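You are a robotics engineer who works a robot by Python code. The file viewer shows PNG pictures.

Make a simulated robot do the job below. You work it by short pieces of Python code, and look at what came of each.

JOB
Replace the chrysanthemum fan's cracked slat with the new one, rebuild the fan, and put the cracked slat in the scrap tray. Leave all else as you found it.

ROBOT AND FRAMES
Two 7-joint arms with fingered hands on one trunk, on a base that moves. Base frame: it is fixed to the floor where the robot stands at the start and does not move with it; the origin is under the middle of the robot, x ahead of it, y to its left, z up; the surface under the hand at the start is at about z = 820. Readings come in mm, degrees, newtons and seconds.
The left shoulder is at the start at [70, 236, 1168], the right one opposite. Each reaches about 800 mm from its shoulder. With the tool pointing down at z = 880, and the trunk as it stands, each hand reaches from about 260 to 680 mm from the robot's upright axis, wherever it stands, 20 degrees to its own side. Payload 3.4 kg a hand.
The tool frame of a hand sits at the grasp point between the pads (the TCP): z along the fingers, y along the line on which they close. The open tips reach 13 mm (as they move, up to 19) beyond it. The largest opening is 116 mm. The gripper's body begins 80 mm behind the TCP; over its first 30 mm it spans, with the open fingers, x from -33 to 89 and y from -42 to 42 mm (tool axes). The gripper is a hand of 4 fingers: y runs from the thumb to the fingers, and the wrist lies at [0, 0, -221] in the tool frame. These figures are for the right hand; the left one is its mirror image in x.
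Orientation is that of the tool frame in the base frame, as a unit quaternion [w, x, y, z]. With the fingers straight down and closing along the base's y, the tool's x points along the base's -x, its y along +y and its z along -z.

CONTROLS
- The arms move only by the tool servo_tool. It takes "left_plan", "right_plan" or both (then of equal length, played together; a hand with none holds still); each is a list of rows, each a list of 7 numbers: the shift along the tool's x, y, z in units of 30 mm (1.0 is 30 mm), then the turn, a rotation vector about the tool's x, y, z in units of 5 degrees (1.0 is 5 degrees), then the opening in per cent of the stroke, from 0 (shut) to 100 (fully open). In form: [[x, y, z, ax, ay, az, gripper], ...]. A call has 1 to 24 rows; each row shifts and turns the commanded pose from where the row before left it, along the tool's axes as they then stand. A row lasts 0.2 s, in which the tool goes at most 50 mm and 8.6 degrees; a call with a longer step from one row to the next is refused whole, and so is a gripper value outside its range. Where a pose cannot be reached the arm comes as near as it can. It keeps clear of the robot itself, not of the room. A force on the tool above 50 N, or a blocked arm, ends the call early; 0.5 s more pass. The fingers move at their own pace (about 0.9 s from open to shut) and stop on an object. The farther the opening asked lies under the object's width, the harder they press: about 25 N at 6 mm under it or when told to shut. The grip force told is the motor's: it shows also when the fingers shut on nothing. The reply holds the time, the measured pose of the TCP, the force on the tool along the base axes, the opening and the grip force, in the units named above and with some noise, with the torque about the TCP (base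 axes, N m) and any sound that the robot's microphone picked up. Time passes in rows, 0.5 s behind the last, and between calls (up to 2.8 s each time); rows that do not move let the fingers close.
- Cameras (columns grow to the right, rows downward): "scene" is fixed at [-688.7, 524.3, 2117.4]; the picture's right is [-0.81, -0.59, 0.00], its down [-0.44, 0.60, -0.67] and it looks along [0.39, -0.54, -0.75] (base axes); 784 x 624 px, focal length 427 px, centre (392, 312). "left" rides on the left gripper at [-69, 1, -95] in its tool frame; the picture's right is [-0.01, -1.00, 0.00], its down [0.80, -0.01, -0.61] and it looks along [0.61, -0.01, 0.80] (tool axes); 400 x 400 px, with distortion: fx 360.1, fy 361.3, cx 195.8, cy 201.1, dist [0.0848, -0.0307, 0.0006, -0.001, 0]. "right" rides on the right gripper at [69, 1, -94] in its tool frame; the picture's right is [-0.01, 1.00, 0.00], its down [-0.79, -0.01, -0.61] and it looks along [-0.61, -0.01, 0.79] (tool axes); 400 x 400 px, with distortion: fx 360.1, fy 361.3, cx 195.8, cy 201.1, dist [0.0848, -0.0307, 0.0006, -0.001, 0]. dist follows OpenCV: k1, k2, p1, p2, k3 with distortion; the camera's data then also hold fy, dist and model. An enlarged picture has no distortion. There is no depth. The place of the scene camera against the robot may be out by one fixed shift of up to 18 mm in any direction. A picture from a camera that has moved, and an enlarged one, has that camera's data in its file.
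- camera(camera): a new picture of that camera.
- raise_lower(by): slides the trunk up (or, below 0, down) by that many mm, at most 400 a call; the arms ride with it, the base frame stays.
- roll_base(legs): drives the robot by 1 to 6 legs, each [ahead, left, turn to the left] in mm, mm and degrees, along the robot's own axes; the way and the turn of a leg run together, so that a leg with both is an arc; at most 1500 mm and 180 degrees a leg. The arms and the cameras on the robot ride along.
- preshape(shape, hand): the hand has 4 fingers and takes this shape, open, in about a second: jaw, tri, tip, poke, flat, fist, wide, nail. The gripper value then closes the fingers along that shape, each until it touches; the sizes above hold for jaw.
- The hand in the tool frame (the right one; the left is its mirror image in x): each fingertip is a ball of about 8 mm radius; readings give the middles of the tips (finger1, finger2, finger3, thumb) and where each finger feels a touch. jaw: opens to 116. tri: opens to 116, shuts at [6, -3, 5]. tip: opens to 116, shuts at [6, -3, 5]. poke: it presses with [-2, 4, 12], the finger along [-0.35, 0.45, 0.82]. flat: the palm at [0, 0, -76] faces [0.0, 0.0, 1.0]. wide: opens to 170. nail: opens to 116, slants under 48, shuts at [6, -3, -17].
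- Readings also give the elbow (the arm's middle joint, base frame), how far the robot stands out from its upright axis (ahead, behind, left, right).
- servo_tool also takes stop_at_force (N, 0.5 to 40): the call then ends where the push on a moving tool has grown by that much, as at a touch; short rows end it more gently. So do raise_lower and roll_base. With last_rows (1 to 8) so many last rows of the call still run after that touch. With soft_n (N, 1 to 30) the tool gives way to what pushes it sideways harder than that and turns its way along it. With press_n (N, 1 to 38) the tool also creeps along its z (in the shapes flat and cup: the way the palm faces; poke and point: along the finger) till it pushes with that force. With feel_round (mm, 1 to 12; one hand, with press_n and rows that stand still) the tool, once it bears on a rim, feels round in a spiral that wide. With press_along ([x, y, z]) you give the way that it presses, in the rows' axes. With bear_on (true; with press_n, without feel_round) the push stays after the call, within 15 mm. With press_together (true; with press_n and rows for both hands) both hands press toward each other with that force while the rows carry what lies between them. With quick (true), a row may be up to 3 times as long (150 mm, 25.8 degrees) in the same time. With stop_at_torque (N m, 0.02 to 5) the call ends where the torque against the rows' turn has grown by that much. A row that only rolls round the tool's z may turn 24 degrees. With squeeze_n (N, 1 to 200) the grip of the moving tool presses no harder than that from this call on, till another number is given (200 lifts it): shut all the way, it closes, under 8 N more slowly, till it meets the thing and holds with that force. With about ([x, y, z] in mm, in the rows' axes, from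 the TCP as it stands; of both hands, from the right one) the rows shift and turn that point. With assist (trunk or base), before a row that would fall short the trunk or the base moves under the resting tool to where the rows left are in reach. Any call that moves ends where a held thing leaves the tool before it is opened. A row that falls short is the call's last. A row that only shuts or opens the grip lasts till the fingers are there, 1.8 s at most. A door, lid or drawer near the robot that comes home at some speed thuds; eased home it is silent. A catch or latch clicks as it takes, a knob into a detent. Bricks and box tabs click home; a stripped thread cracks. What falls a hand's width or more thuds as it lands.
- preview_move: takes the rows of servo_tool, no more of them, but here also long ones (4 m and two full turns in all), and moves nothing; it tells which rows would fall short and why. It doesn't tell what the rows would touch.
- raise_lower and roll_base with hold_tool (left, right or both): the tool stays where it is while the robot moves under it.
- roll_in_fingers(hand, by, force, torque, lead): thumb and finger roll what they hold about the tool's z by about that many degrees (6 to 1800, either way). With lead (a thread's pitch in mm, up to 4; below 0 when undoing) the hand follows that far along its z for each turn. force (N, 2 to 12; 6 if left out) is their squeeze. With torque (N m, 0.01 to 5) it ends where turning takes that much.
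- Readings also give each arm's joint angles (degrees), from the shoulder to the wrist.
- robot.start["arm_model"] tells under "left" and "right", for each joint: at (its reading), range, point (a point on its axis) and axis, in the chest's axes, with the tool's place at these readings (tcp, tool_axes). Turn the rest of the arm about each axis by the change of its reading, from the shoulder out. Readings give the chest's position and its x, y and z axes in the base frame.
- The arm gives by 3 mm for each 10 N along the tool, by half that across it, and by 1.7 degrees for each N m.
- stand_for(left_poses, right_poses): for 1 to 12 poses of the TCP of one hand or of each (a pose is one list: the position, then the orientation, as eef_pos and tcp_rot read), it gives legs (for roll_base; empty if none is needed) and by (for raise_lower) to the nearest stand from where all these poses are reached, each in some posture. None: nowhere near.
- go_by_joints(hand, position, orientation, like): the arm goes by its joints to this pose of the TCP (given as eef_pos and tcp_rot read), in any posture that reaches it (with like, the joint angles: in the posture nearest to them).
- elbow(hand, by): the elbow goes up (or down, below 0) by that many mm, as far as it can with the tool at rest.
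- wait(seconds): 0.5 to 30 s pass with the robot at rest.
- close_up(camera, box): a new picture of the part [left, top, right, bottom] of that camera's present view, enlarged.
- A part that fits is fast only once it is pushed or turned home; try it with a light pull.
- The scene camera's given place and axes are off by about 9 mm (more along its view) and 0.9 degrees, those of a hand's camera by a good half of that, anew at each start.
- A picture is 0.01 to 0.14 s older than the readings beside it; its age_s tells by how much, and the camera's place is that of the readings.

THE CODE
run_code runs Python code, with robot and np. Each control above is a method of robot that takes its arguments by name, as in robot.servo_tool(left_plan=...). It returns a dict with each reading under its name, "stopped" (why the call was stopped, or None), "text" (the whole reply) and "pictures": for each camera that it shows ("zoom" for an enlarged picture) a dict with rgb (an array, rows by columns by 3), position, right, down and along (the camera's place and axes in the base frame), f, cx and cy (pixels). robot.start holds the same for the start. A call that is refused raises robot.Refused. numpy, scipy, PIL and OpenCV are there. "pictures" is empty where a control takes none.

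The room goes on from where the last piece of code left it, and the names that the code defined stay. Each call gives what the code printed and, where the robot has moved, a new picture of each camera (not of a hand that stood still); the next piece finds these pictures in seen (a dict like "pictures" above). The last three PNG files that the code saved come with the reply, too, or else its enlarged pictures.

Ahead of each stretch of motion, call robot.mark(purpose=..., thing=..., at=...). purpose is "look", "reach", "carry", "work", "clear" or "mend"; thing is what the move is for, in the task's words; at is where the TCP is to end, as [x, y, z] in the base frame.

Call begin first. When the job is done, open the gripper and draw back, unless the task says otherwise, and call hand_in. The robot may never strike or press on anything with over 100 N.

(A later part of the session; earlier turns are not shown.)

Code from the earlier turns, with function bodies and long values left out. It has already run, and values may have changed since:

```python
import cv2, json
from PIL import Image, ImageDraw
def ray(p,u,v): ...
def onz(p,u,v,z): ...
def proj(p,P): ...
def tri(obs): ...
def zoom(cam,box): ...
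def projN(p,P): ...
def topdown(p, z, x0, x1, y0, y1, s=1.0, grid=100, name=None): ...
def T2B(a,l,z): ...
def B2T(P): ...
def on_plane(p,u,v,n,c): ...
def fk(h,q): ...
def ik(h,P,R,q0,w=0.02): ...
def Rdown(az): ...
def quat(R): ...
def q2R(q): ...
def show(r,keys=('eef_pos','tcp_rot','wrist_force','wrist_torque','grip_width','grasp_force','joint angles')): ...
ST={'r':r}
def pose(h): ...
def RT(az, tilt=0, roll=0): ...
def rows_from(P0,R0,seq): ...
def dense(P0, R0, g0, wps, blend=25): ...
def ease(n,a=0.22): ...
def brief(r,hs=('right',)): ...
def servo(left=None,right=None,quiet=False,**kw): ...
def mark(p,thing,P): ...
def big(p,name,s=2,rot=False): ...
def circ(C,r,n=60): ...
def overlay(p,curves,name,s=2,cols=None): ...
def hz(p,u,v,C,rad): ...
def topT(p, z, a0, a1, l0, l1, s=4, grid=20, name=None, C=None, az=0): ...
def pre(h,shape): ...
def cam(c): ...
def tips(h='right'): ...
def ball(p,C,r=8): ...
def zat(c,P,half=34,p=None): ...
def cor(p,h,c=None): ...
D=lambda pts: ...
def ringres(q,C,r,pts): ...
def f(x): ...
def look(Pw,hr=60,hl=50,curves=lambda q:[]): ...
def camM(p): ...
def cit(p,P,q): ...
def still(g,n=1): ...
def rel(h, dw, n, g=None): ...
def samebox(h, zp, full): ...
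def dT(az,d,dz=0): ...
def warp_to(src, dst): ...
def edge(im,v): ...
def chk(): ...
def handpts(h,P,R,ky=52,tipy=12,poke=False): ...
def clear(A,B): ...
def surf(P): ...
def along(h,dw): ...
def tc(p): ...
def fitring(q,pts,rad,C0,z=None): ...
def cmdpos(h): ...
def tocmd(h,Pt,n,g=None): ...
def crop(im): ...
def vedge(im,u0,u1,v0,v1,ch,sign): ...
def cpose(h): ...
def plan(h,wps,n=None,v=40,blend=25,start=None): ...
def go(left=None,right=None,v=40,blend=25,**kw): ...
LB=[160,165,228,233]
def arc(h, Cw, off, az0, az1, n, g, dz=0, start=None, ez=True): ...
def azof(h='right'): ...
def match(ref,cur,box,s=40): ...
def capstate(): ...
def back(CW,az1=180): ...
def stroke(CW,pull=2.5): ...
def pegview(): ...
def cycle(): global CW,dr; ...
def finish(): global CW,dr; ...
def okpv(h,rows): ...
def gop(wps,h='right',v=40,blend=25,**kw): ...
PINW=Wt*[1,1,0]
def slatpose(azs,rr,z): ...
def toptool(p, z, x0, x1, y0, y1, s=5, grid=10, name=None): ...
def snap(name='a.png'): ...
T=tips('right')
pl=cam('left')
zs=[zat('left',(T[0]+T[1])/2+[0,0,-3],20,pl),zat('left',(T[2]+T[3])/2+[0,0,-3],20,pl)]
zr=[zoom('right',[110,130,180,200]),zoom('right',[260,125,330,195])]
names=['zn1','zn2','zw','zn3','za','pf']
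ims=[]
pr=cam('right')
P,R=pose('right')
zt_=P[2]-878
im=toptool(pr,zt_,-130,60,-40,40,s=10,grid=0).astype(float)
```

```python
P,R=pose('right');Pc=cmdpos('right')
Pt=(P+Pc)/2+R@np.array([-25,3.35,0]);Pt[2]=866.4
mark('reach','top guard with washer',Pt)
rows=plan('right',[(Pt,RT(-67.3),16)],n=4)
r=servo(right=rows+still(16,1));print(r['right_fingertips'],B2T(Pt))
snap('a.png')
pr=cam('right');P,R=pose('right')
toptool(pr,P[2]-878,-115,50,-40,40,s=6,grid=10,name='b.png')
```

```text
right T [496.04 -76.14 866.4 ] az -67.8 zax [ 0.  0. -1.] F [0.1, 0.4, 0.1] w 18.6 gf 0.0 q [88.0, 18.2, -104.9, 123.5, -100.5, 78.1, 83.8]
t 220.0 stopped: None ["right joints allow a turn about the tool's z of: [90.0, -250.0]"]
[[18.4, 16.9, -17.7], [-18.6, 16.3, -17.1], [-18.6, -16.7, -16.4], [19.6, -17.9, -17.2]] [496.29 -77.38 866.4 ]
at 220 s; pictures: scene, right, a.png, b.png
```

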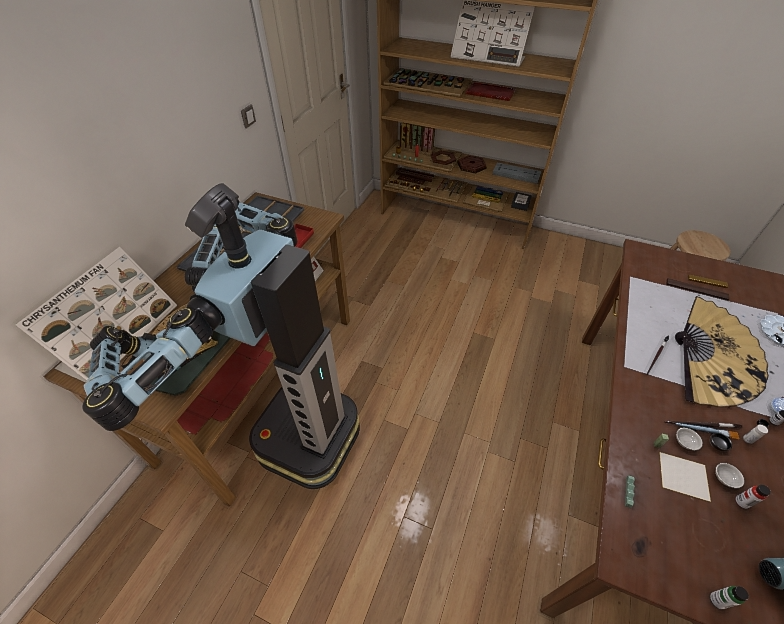

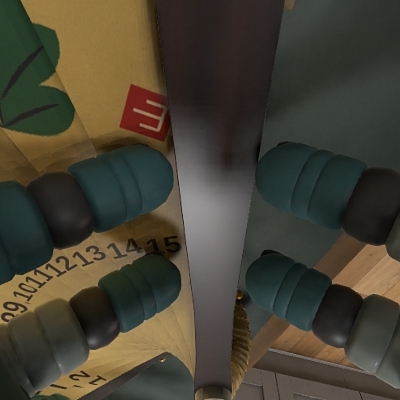

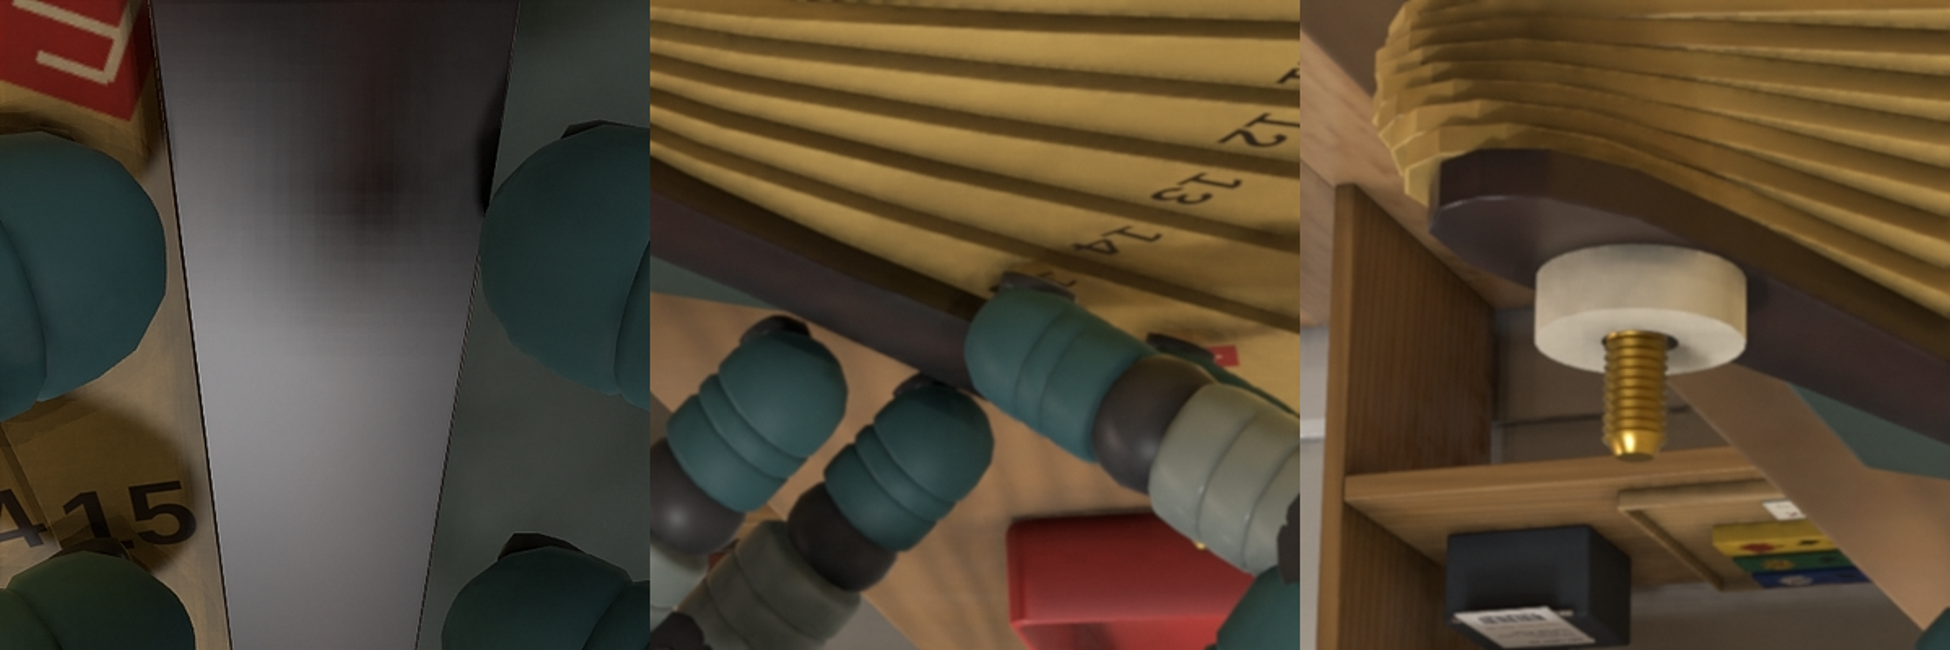

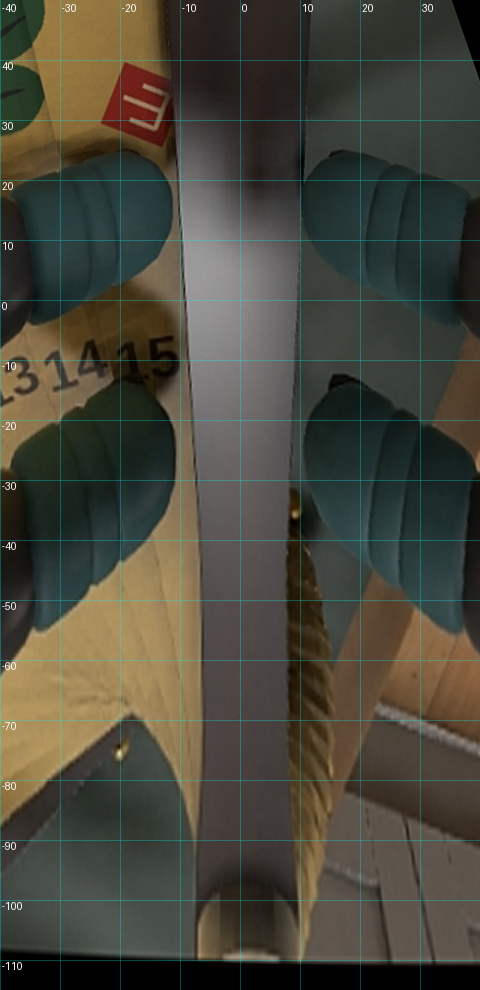

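```python
T=tips('right')
pl=cam('left')
zs=[zat('left',(T[0]+T[1])/2+[0,0,-5],20,pl),zat('left',(T[2]+T[3])/2+[0,0,-5],20,pl)]
Image.fromarray(np.hstack([z['rgb'] for z in zs])[::-1,::-1]).resize((1800,900),Image.BICUBIC).save('a.png')
zr=[zoom('right',[125,225,195,295]),zoom('right',[225,225,295,295])]
Image.fromarray(np.hstack([z['rgb'] for z in zr])).resize((1800,900),Image.BICUBIC).save('b.png')
```

```text
at 220 s; pictures: a.png, b.png
```

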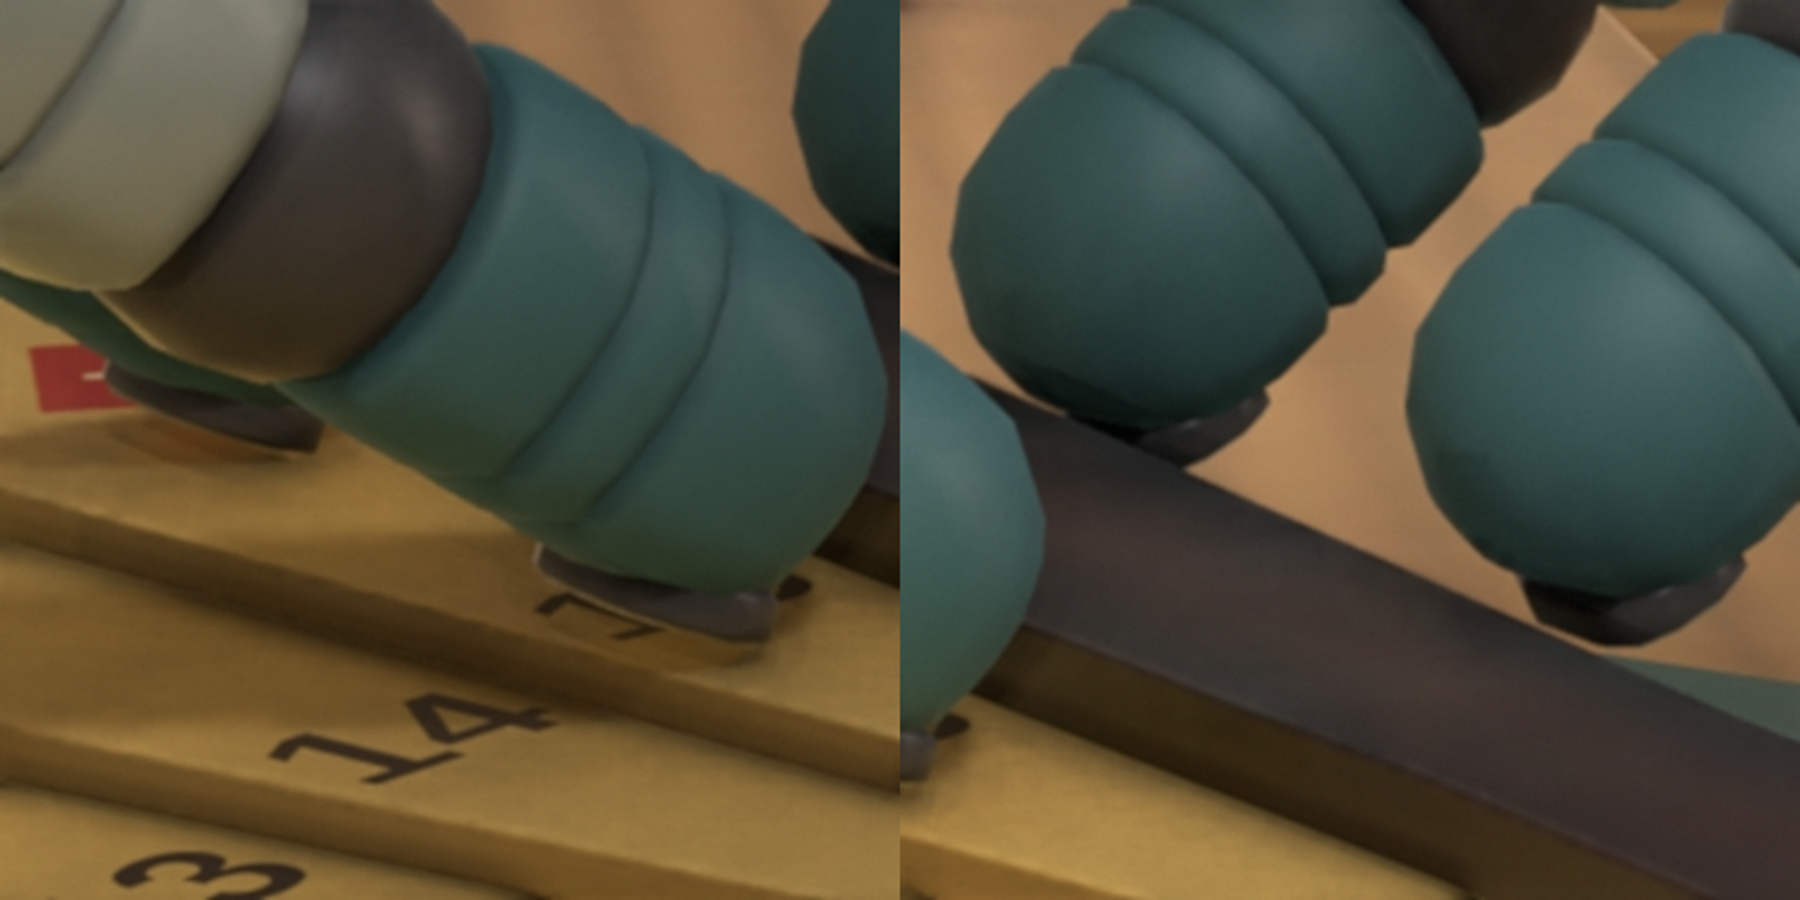

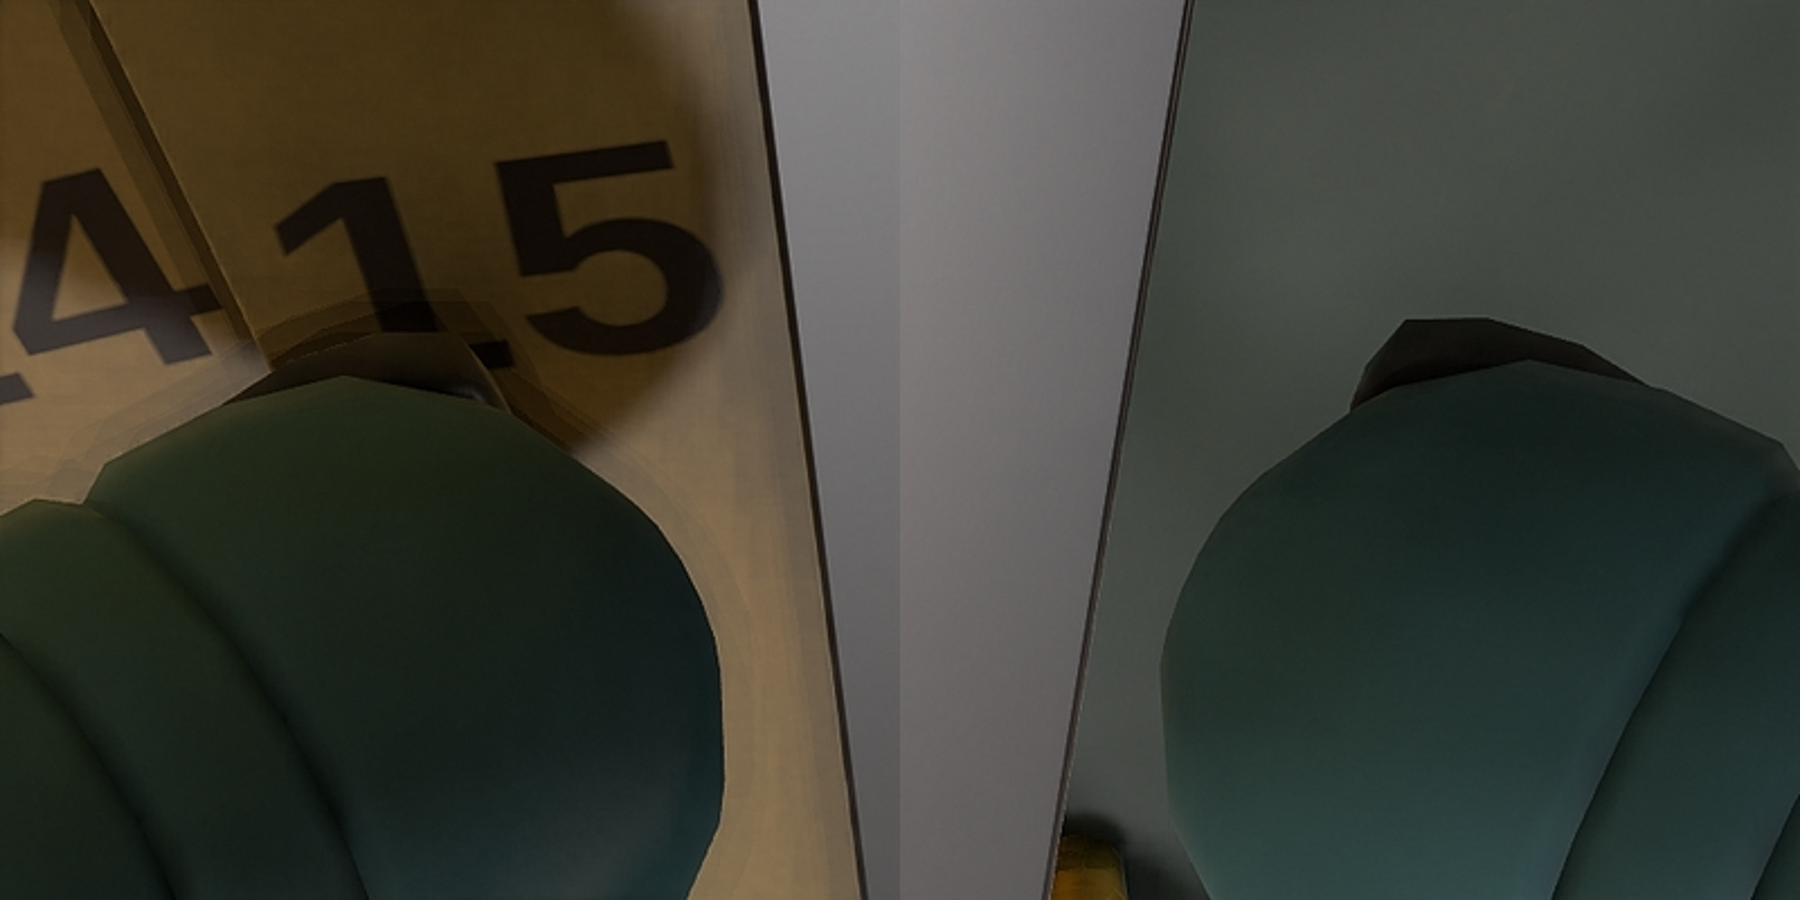

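```python
mark('reach','top guard with washer',cmdpos('right'))
r=servo(right=still(7,3),squeeze_n=2)
print([ (k,v) for k,v in r.items() if 'touch' in k],r['right_fingertips'],r['right_wrist_torque'])
snap('a.png')
T=tips('right')
pl=cam('left')
zs=[zat('left',(T[0]+T[1]+T[2]+T[3])/4+[0,0,-5],30,pl),zoom('right',[150,120,280,250]),zoom('right',[160,220,270,330])]
Image.fromarray(np.hstack([zs[0]['rgb'][::-1,::-1],zs[1]['rgb'],zs[2]['rgb']])).resize((1950,650),Image.BICUBIC).save('b.png')
```

```text
right T [495.95 -75.61 866.4 ] az -67.1 zax [ 0. -0. -1.] F [0.4, -0.6, -0.1] w 11.2 gf 1.9 q [88.0, 18.1, -104.9, 123.3, -100.4, 78.1, 83.3]
t 221.0 stopped: None ['right_touch: [[19.3, 10.5, -10.3], -, -, [19.1, -11.4, -9.1]]', "right joints allow a turn about the tool's z of: [90.0, -250.0]"]
[('right_touch', [[19.3, 10.5, -10.3], None, None, [19.1, -11.4, -9.1]])] [[19.3, 13.1, -18.3], [-19.4, 12.4, -17.6], [-19.7, -11.8, -17.7], [19.0, -12.9, -18.2]] [-0.01, 0.0, -0.01]
at 226 s; pictures: scene, right, a.png, b.png
```

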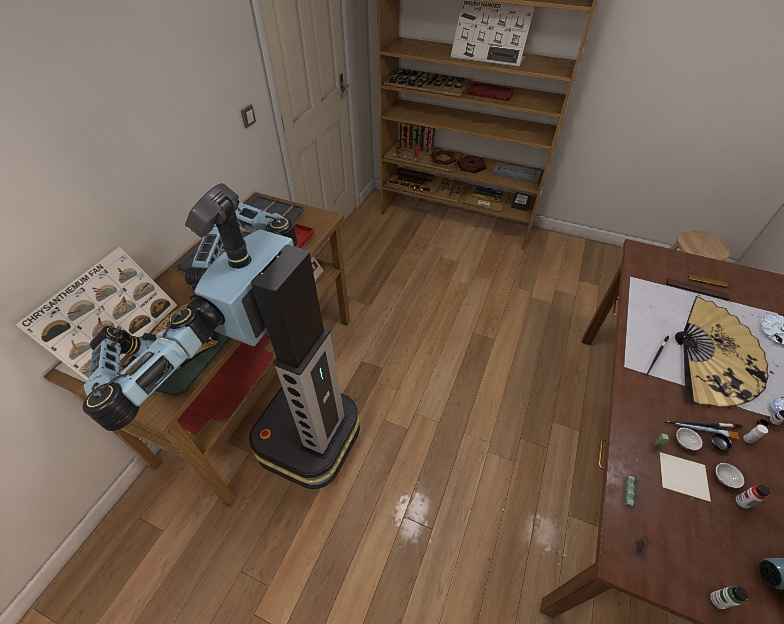

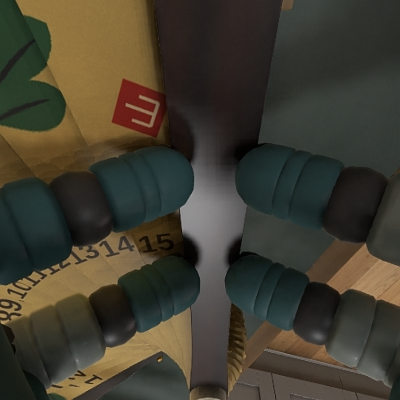

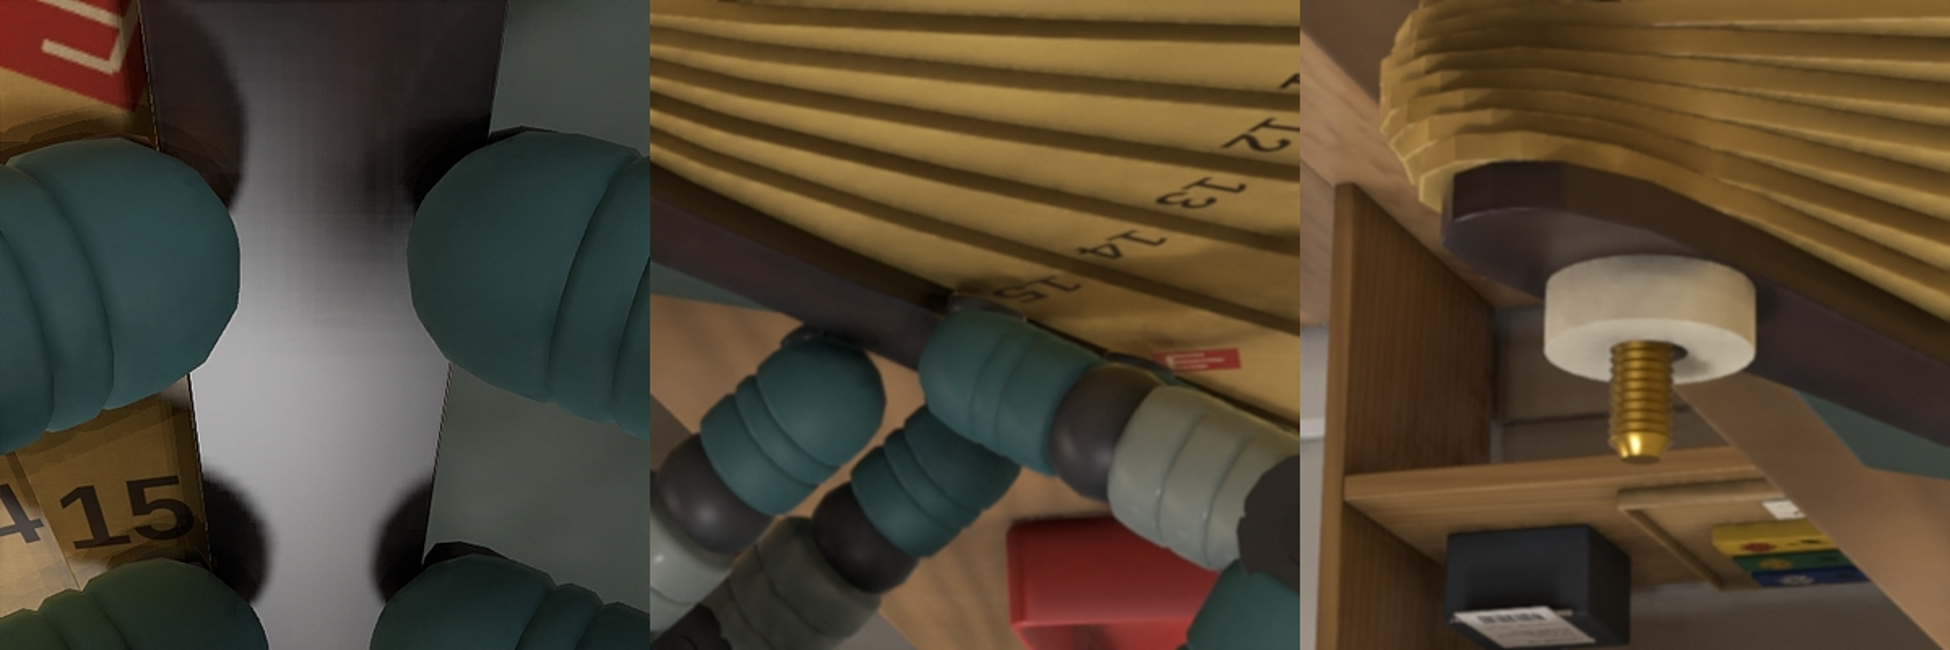

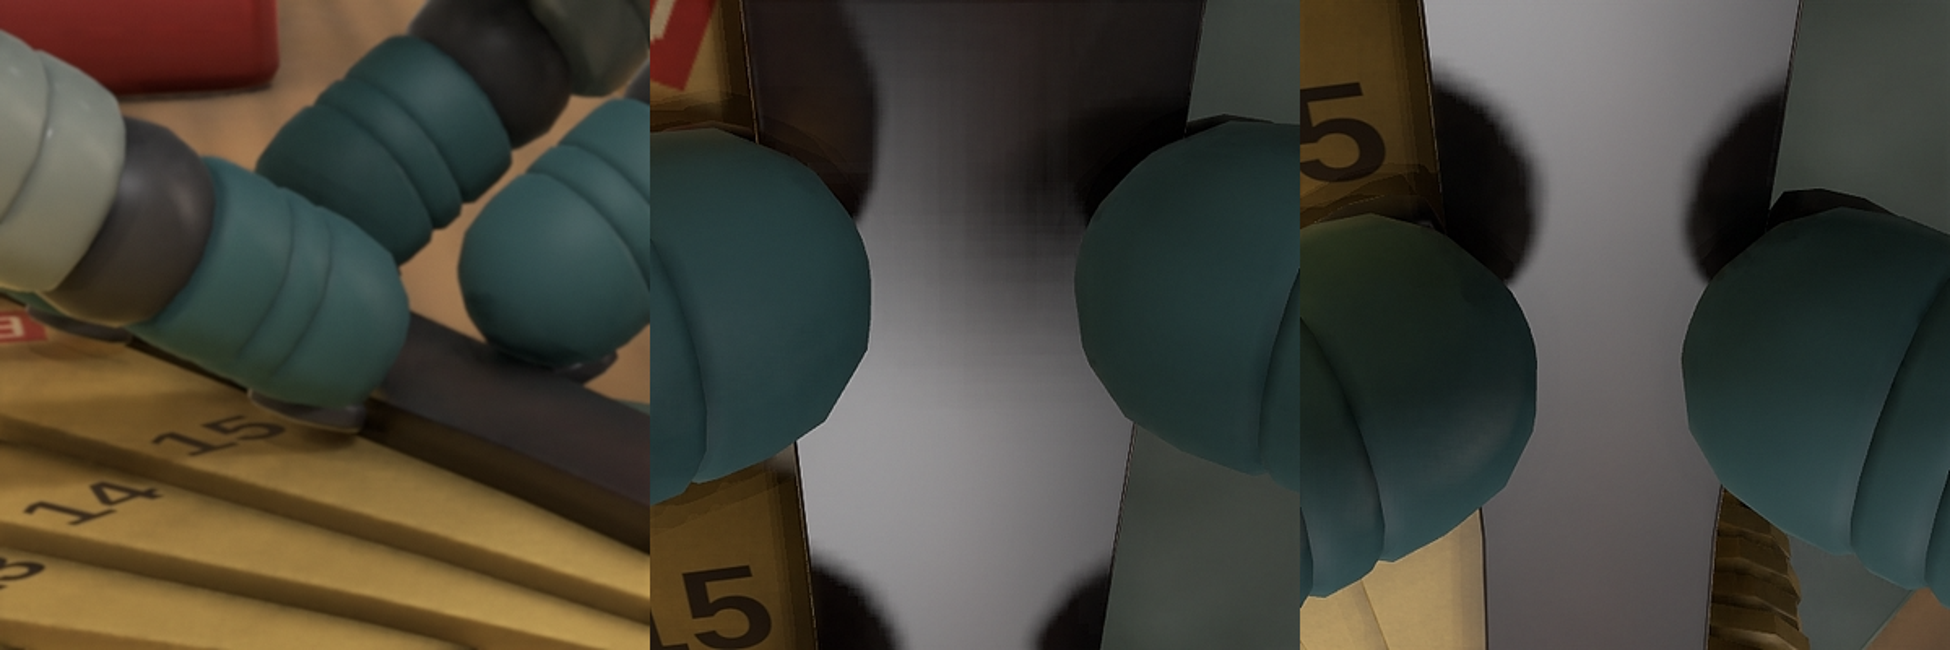

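```python
r=servo(right=still(2,2),squeeze_n=2)
print(r['right_fingertips'],r['right_wrist_torque'])
def snap2(name='a.png'):
    T=tips('right');pl=cam('left')
    zs=[zat('left',np.mean(T,0)+[0,0,-5],30,pl)['rgb'][::-1,::-1],zoom('right',[130,130,290,290])['rgb'],zoom('left',LB)['rgb'][::-1,::-1]]
    Image.fromarray(np.hstack(zs)).resize((1950,650),Image.BICUBIC).save(name)
snap2()
```

```text
right T [495.46 -76.42 866.8 ] az -67.1 zax [ 0. -0. -1.] F [-0.7, -0.4, 6.7] w 9.7 gf 1.8 q [88.0, 18.2, -104.9, 123.5, -100.4, 78.1, 83.4]
t 230.4 stopped: None ["right joints allow a turn about the tool's z of: [90.0, -250.0]"]
[[19.0, 11.8, -17.7], [-19.3, 10.8, -17.7], [-19.7, -11.8, -17.7], [19.0, -12.9, -18.2]] [-0.03, -0.01, -0.02]
at 233 s; pictures: scene, a.png
```

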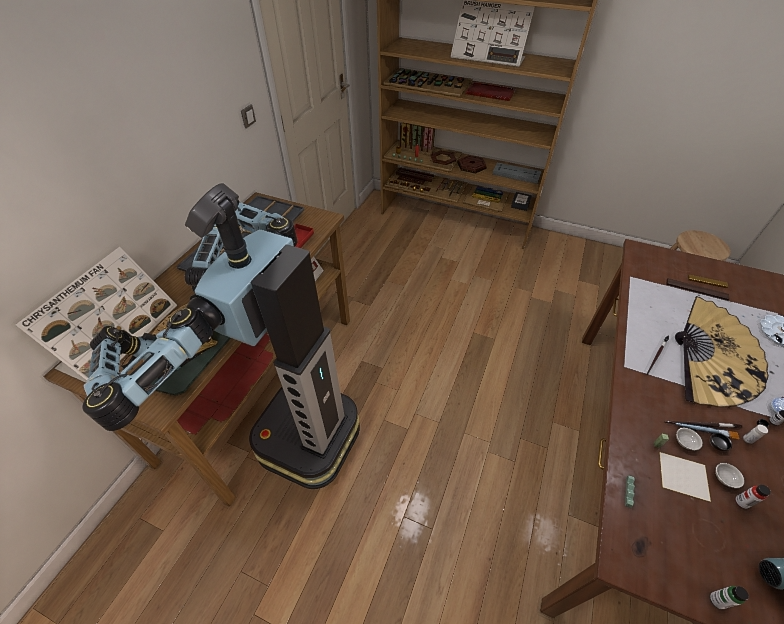

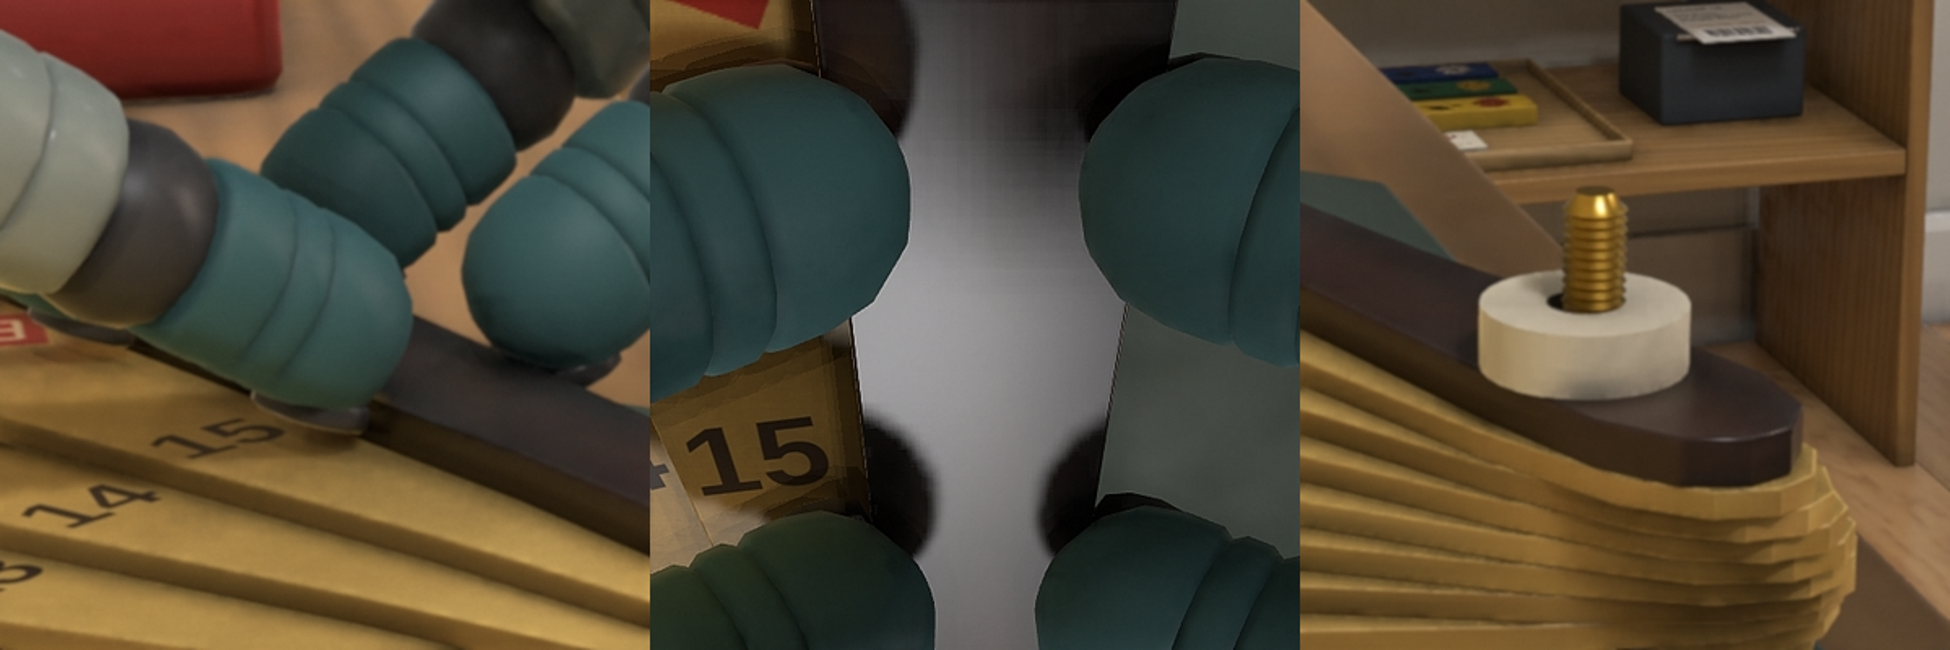

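```python
r=servo(right=still(0,3),squeeze_n=4.5)
print(r['right_fingertips'],r['right_wrist_torque'])
snap2()
```

```text
right T [495.5  -78.07 866.7 ] az -67.1 zax [ 0. -0. -1.] F [-1.1, 0.1, 3.3] w 9.1 gf 5.3 q [88.1, 18.2, -104.9, 123.5, -100.4, 78.2, 83.4]
t 237.3 stopped: None ['right_touch: [[19.0, 10.1, -10.3], [-13.5, 7.9, -10.9], -, [18.6, -11.2, -10.5]]', "right joints allow a turn about the tool's z of: [90.0, -250.0]"]
[[19.0, 11.8, -17.7], [-18.8, 10.0, -18.5], [-19.2, -8.8, -20.7], [19.0, -12.9, -18.2]] [-0.03, -0.04, 0.0]
at 237 s; pictures: scene, a.png
```

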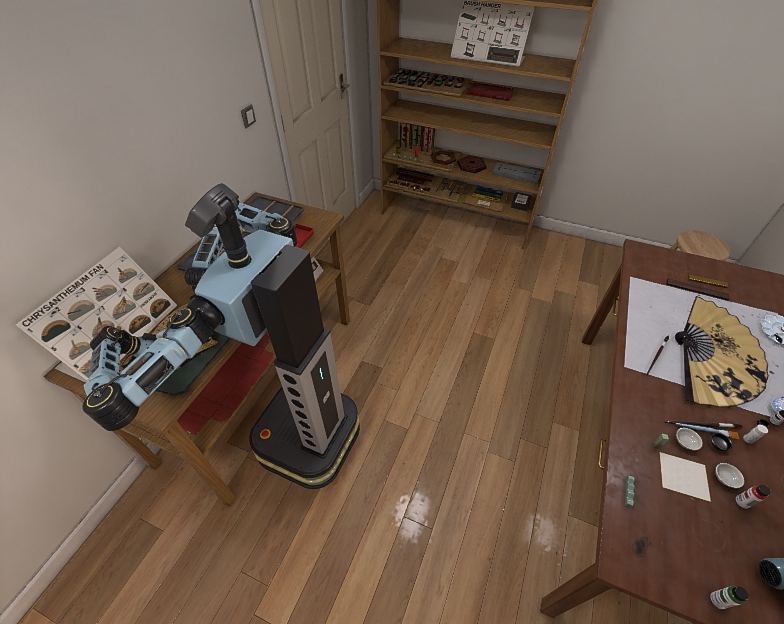

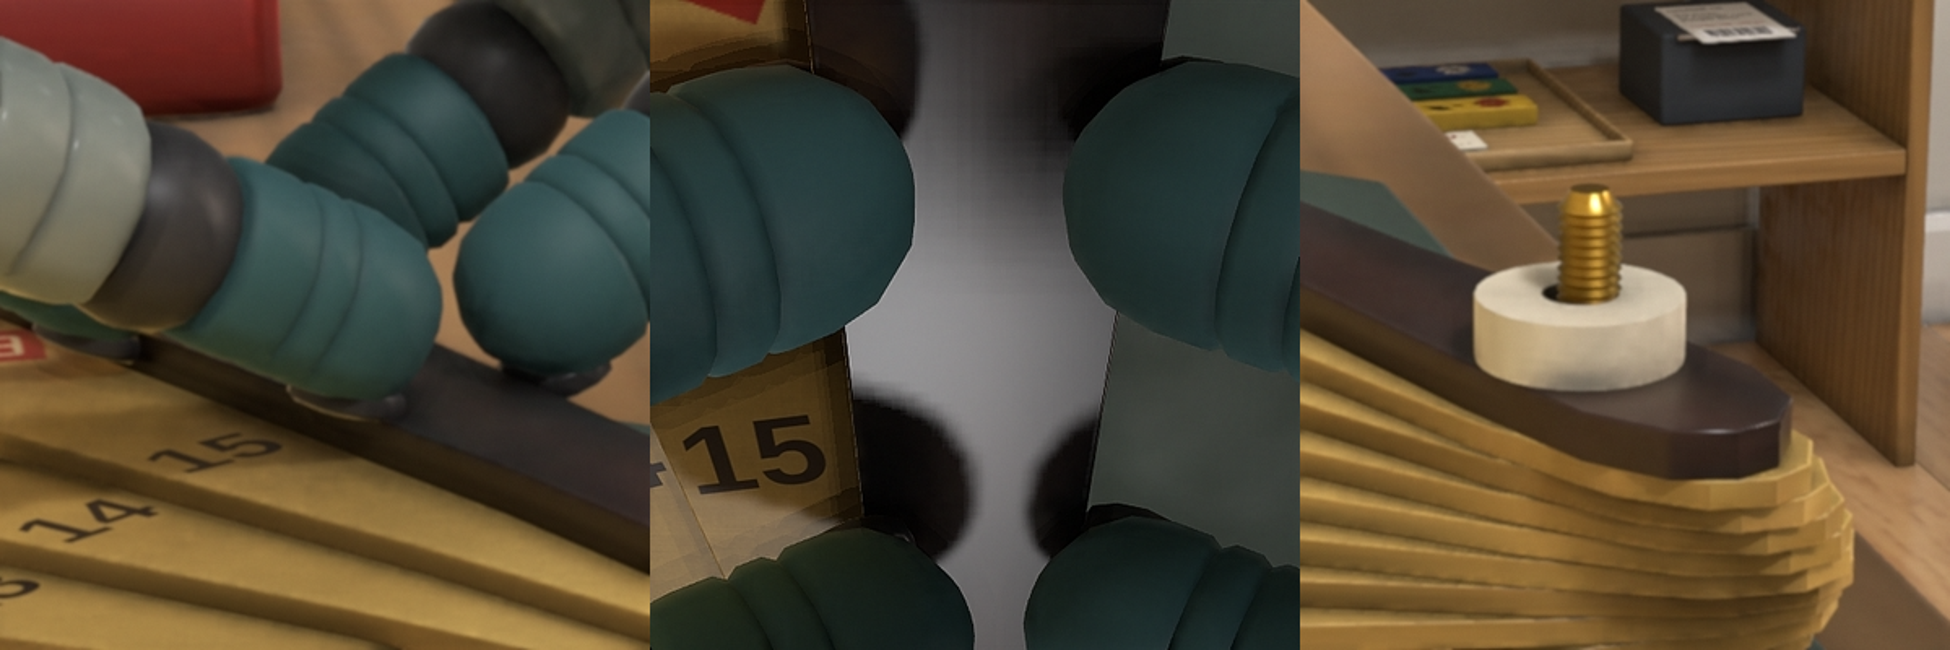

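```python
P,R=pose('right');Pc=cmdpos('right');print(B2T(Pc))
Pt=Pc+R@np.array([-34,0.3,0]);Pt[2]=866.4
mark('mend','top guard with washer',Pt)
r=servo(right=still(14,1)+tocmd('right',Pt,4,14)+still(14,1))
def edges(p,ztop,xs,lo=(-16,-3),hi=(3,16),show=None):
    P,R=pose('right');zt=P[2]-ztop
    im=toptool(p,zt,-130,60,-40,40,s=10,grid=0).astype(float);out=[]
    for x in xs:
        row=im[int((60-x)*10)-3:int((60-x)*10)+3].mean(0)
        g=np.linalg.norm(np.diff(cv2.GaussianBlur(row[None],(5,1),1)[0],axis=0),axis=1)
        ys=-40+(np.arange(len(g))+1)/10
        m1=(ys>lo[0])&(ys<lo[1]);m2=(ys>hi[0])&(ys<hi[1])
        a_,b_=ys[m1][g[m1].argmax()],ys[m2][g[m2].argmax()]
        out.append((x,round(a_,1),round(b_,1),round((a_+b_)/2,2),round(b_-a_,1)))
    return out
pr=cam('right');P,R=pose('right')
print(edges(pr,878,[45,35,-5,-10,-55]))
toptool(pr,P[2]-878,-100,50,-40,40,s=6,grid=10,name='b.png');snap2()
```

```text
[496.13 -77.34 865.98]
right T [484.42 -45.16 866.6 ] az -67.4 zax [-0. -0. -1.] F [0.1, 0.6, -0.5] w 15.3 gf 0.0 q [86.9, 11.1, -103.7, 119.7, -99.9, 79.2, 86.7]
t 239.2 stopped: None ["right joints allow a turn about the tool's z of: [90.0, -260.0]"]
[(45, np.float64(-11.1), np.float64(10.4), np.float64(-0.35), np.float64(21.5)), (35, np.float64(-8.8), np.float64(9.7), np.float64(0.45), np.float64(18.5)), (-5, np.float64(-6.4), np.float64(7.5), np.float64(0.55), np.float64(13.9)), (-10, np.float64(-6.2), np.float64(7.4), np.float64(0.6), np.float64(13.6)), (-55, np.float64(-7.6), np.float64(14.0), np.float64(3.2), np.float64(21.6))]
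at 239 s; pictures: scene, right, b.png, a.png
```

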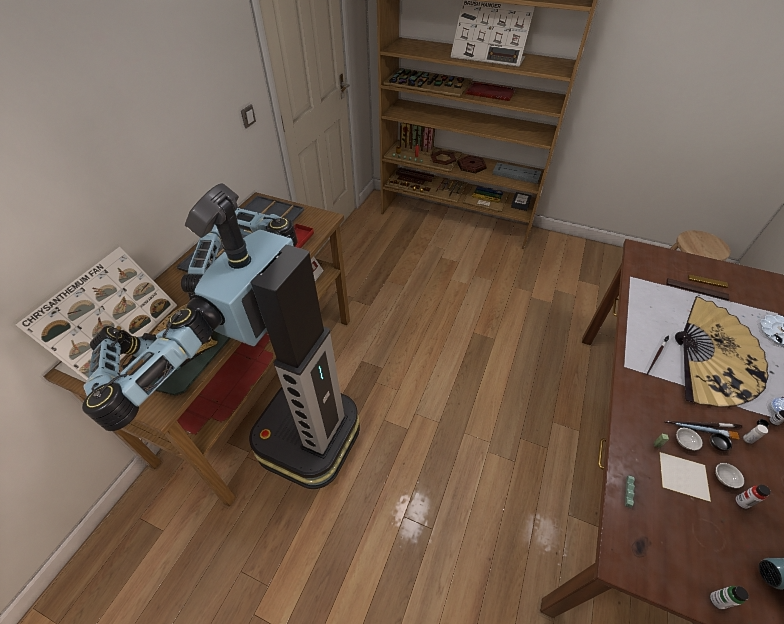

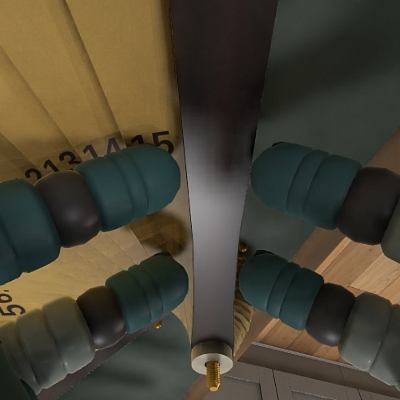

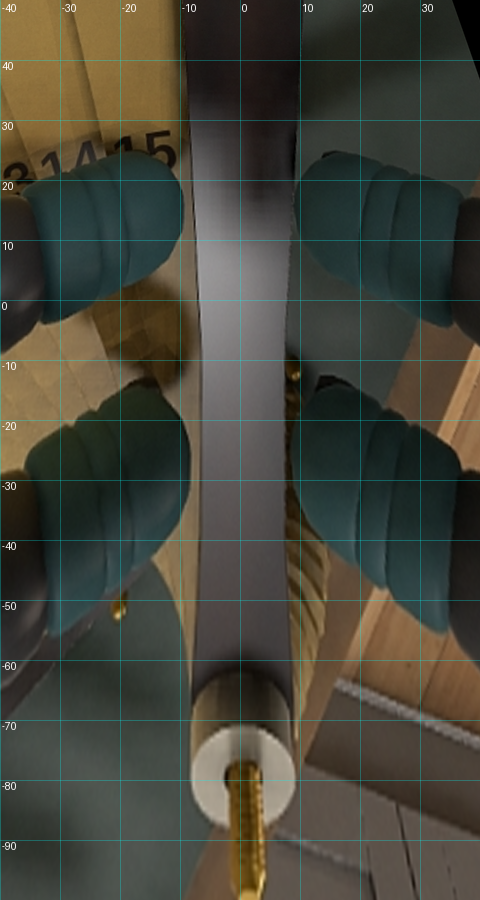

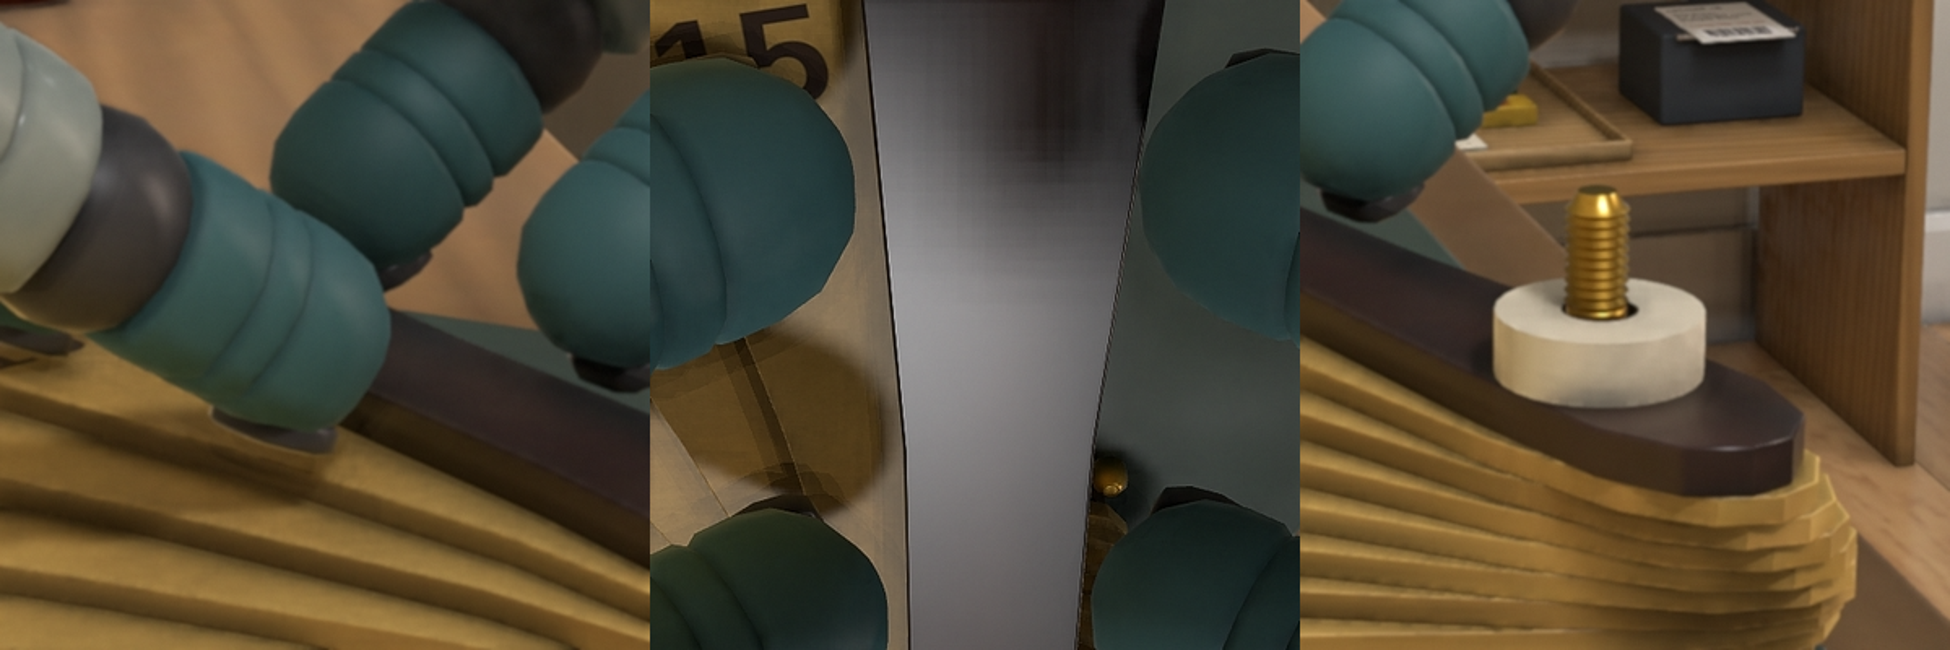

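```python
mark('reach','top guard with washer',cmdpos('right'))
r=servo(right=still(2.5,3),squeeze_n=2)
print(r['right_fingertips'],r['right_wrist_torque'])
snap2()
```

```text
right T [484.39 -45.26 867.  ] az -67.1 zax [ 0. -0. -1.] F [-0.9, -0.4, 1.2] w 5.9 gf 1.7 q [86.9, 11.1, -103.6, 119.7, -99.9, 79.2, 86.6]
t 240.2 stopped: None ['right_touch: [[23.2, 8.6, -9.6], [-19.1, 6.3, -10.7], [-17.8, -6.7, -10.0], [22.1, -9.8, -9.1]]', "right joints allow a turn about the tool's z of: [90.0, -260.0]"]
[[19.1, 12.8, -18.9], [-18.4, 9.3, -18.4], [-18.7, -10.1, -18.5], [19.0, -10.8, -18.4]] [-0.02, 0.01, 0.0]
at 242 s; pictures: scene, right, a.png
```

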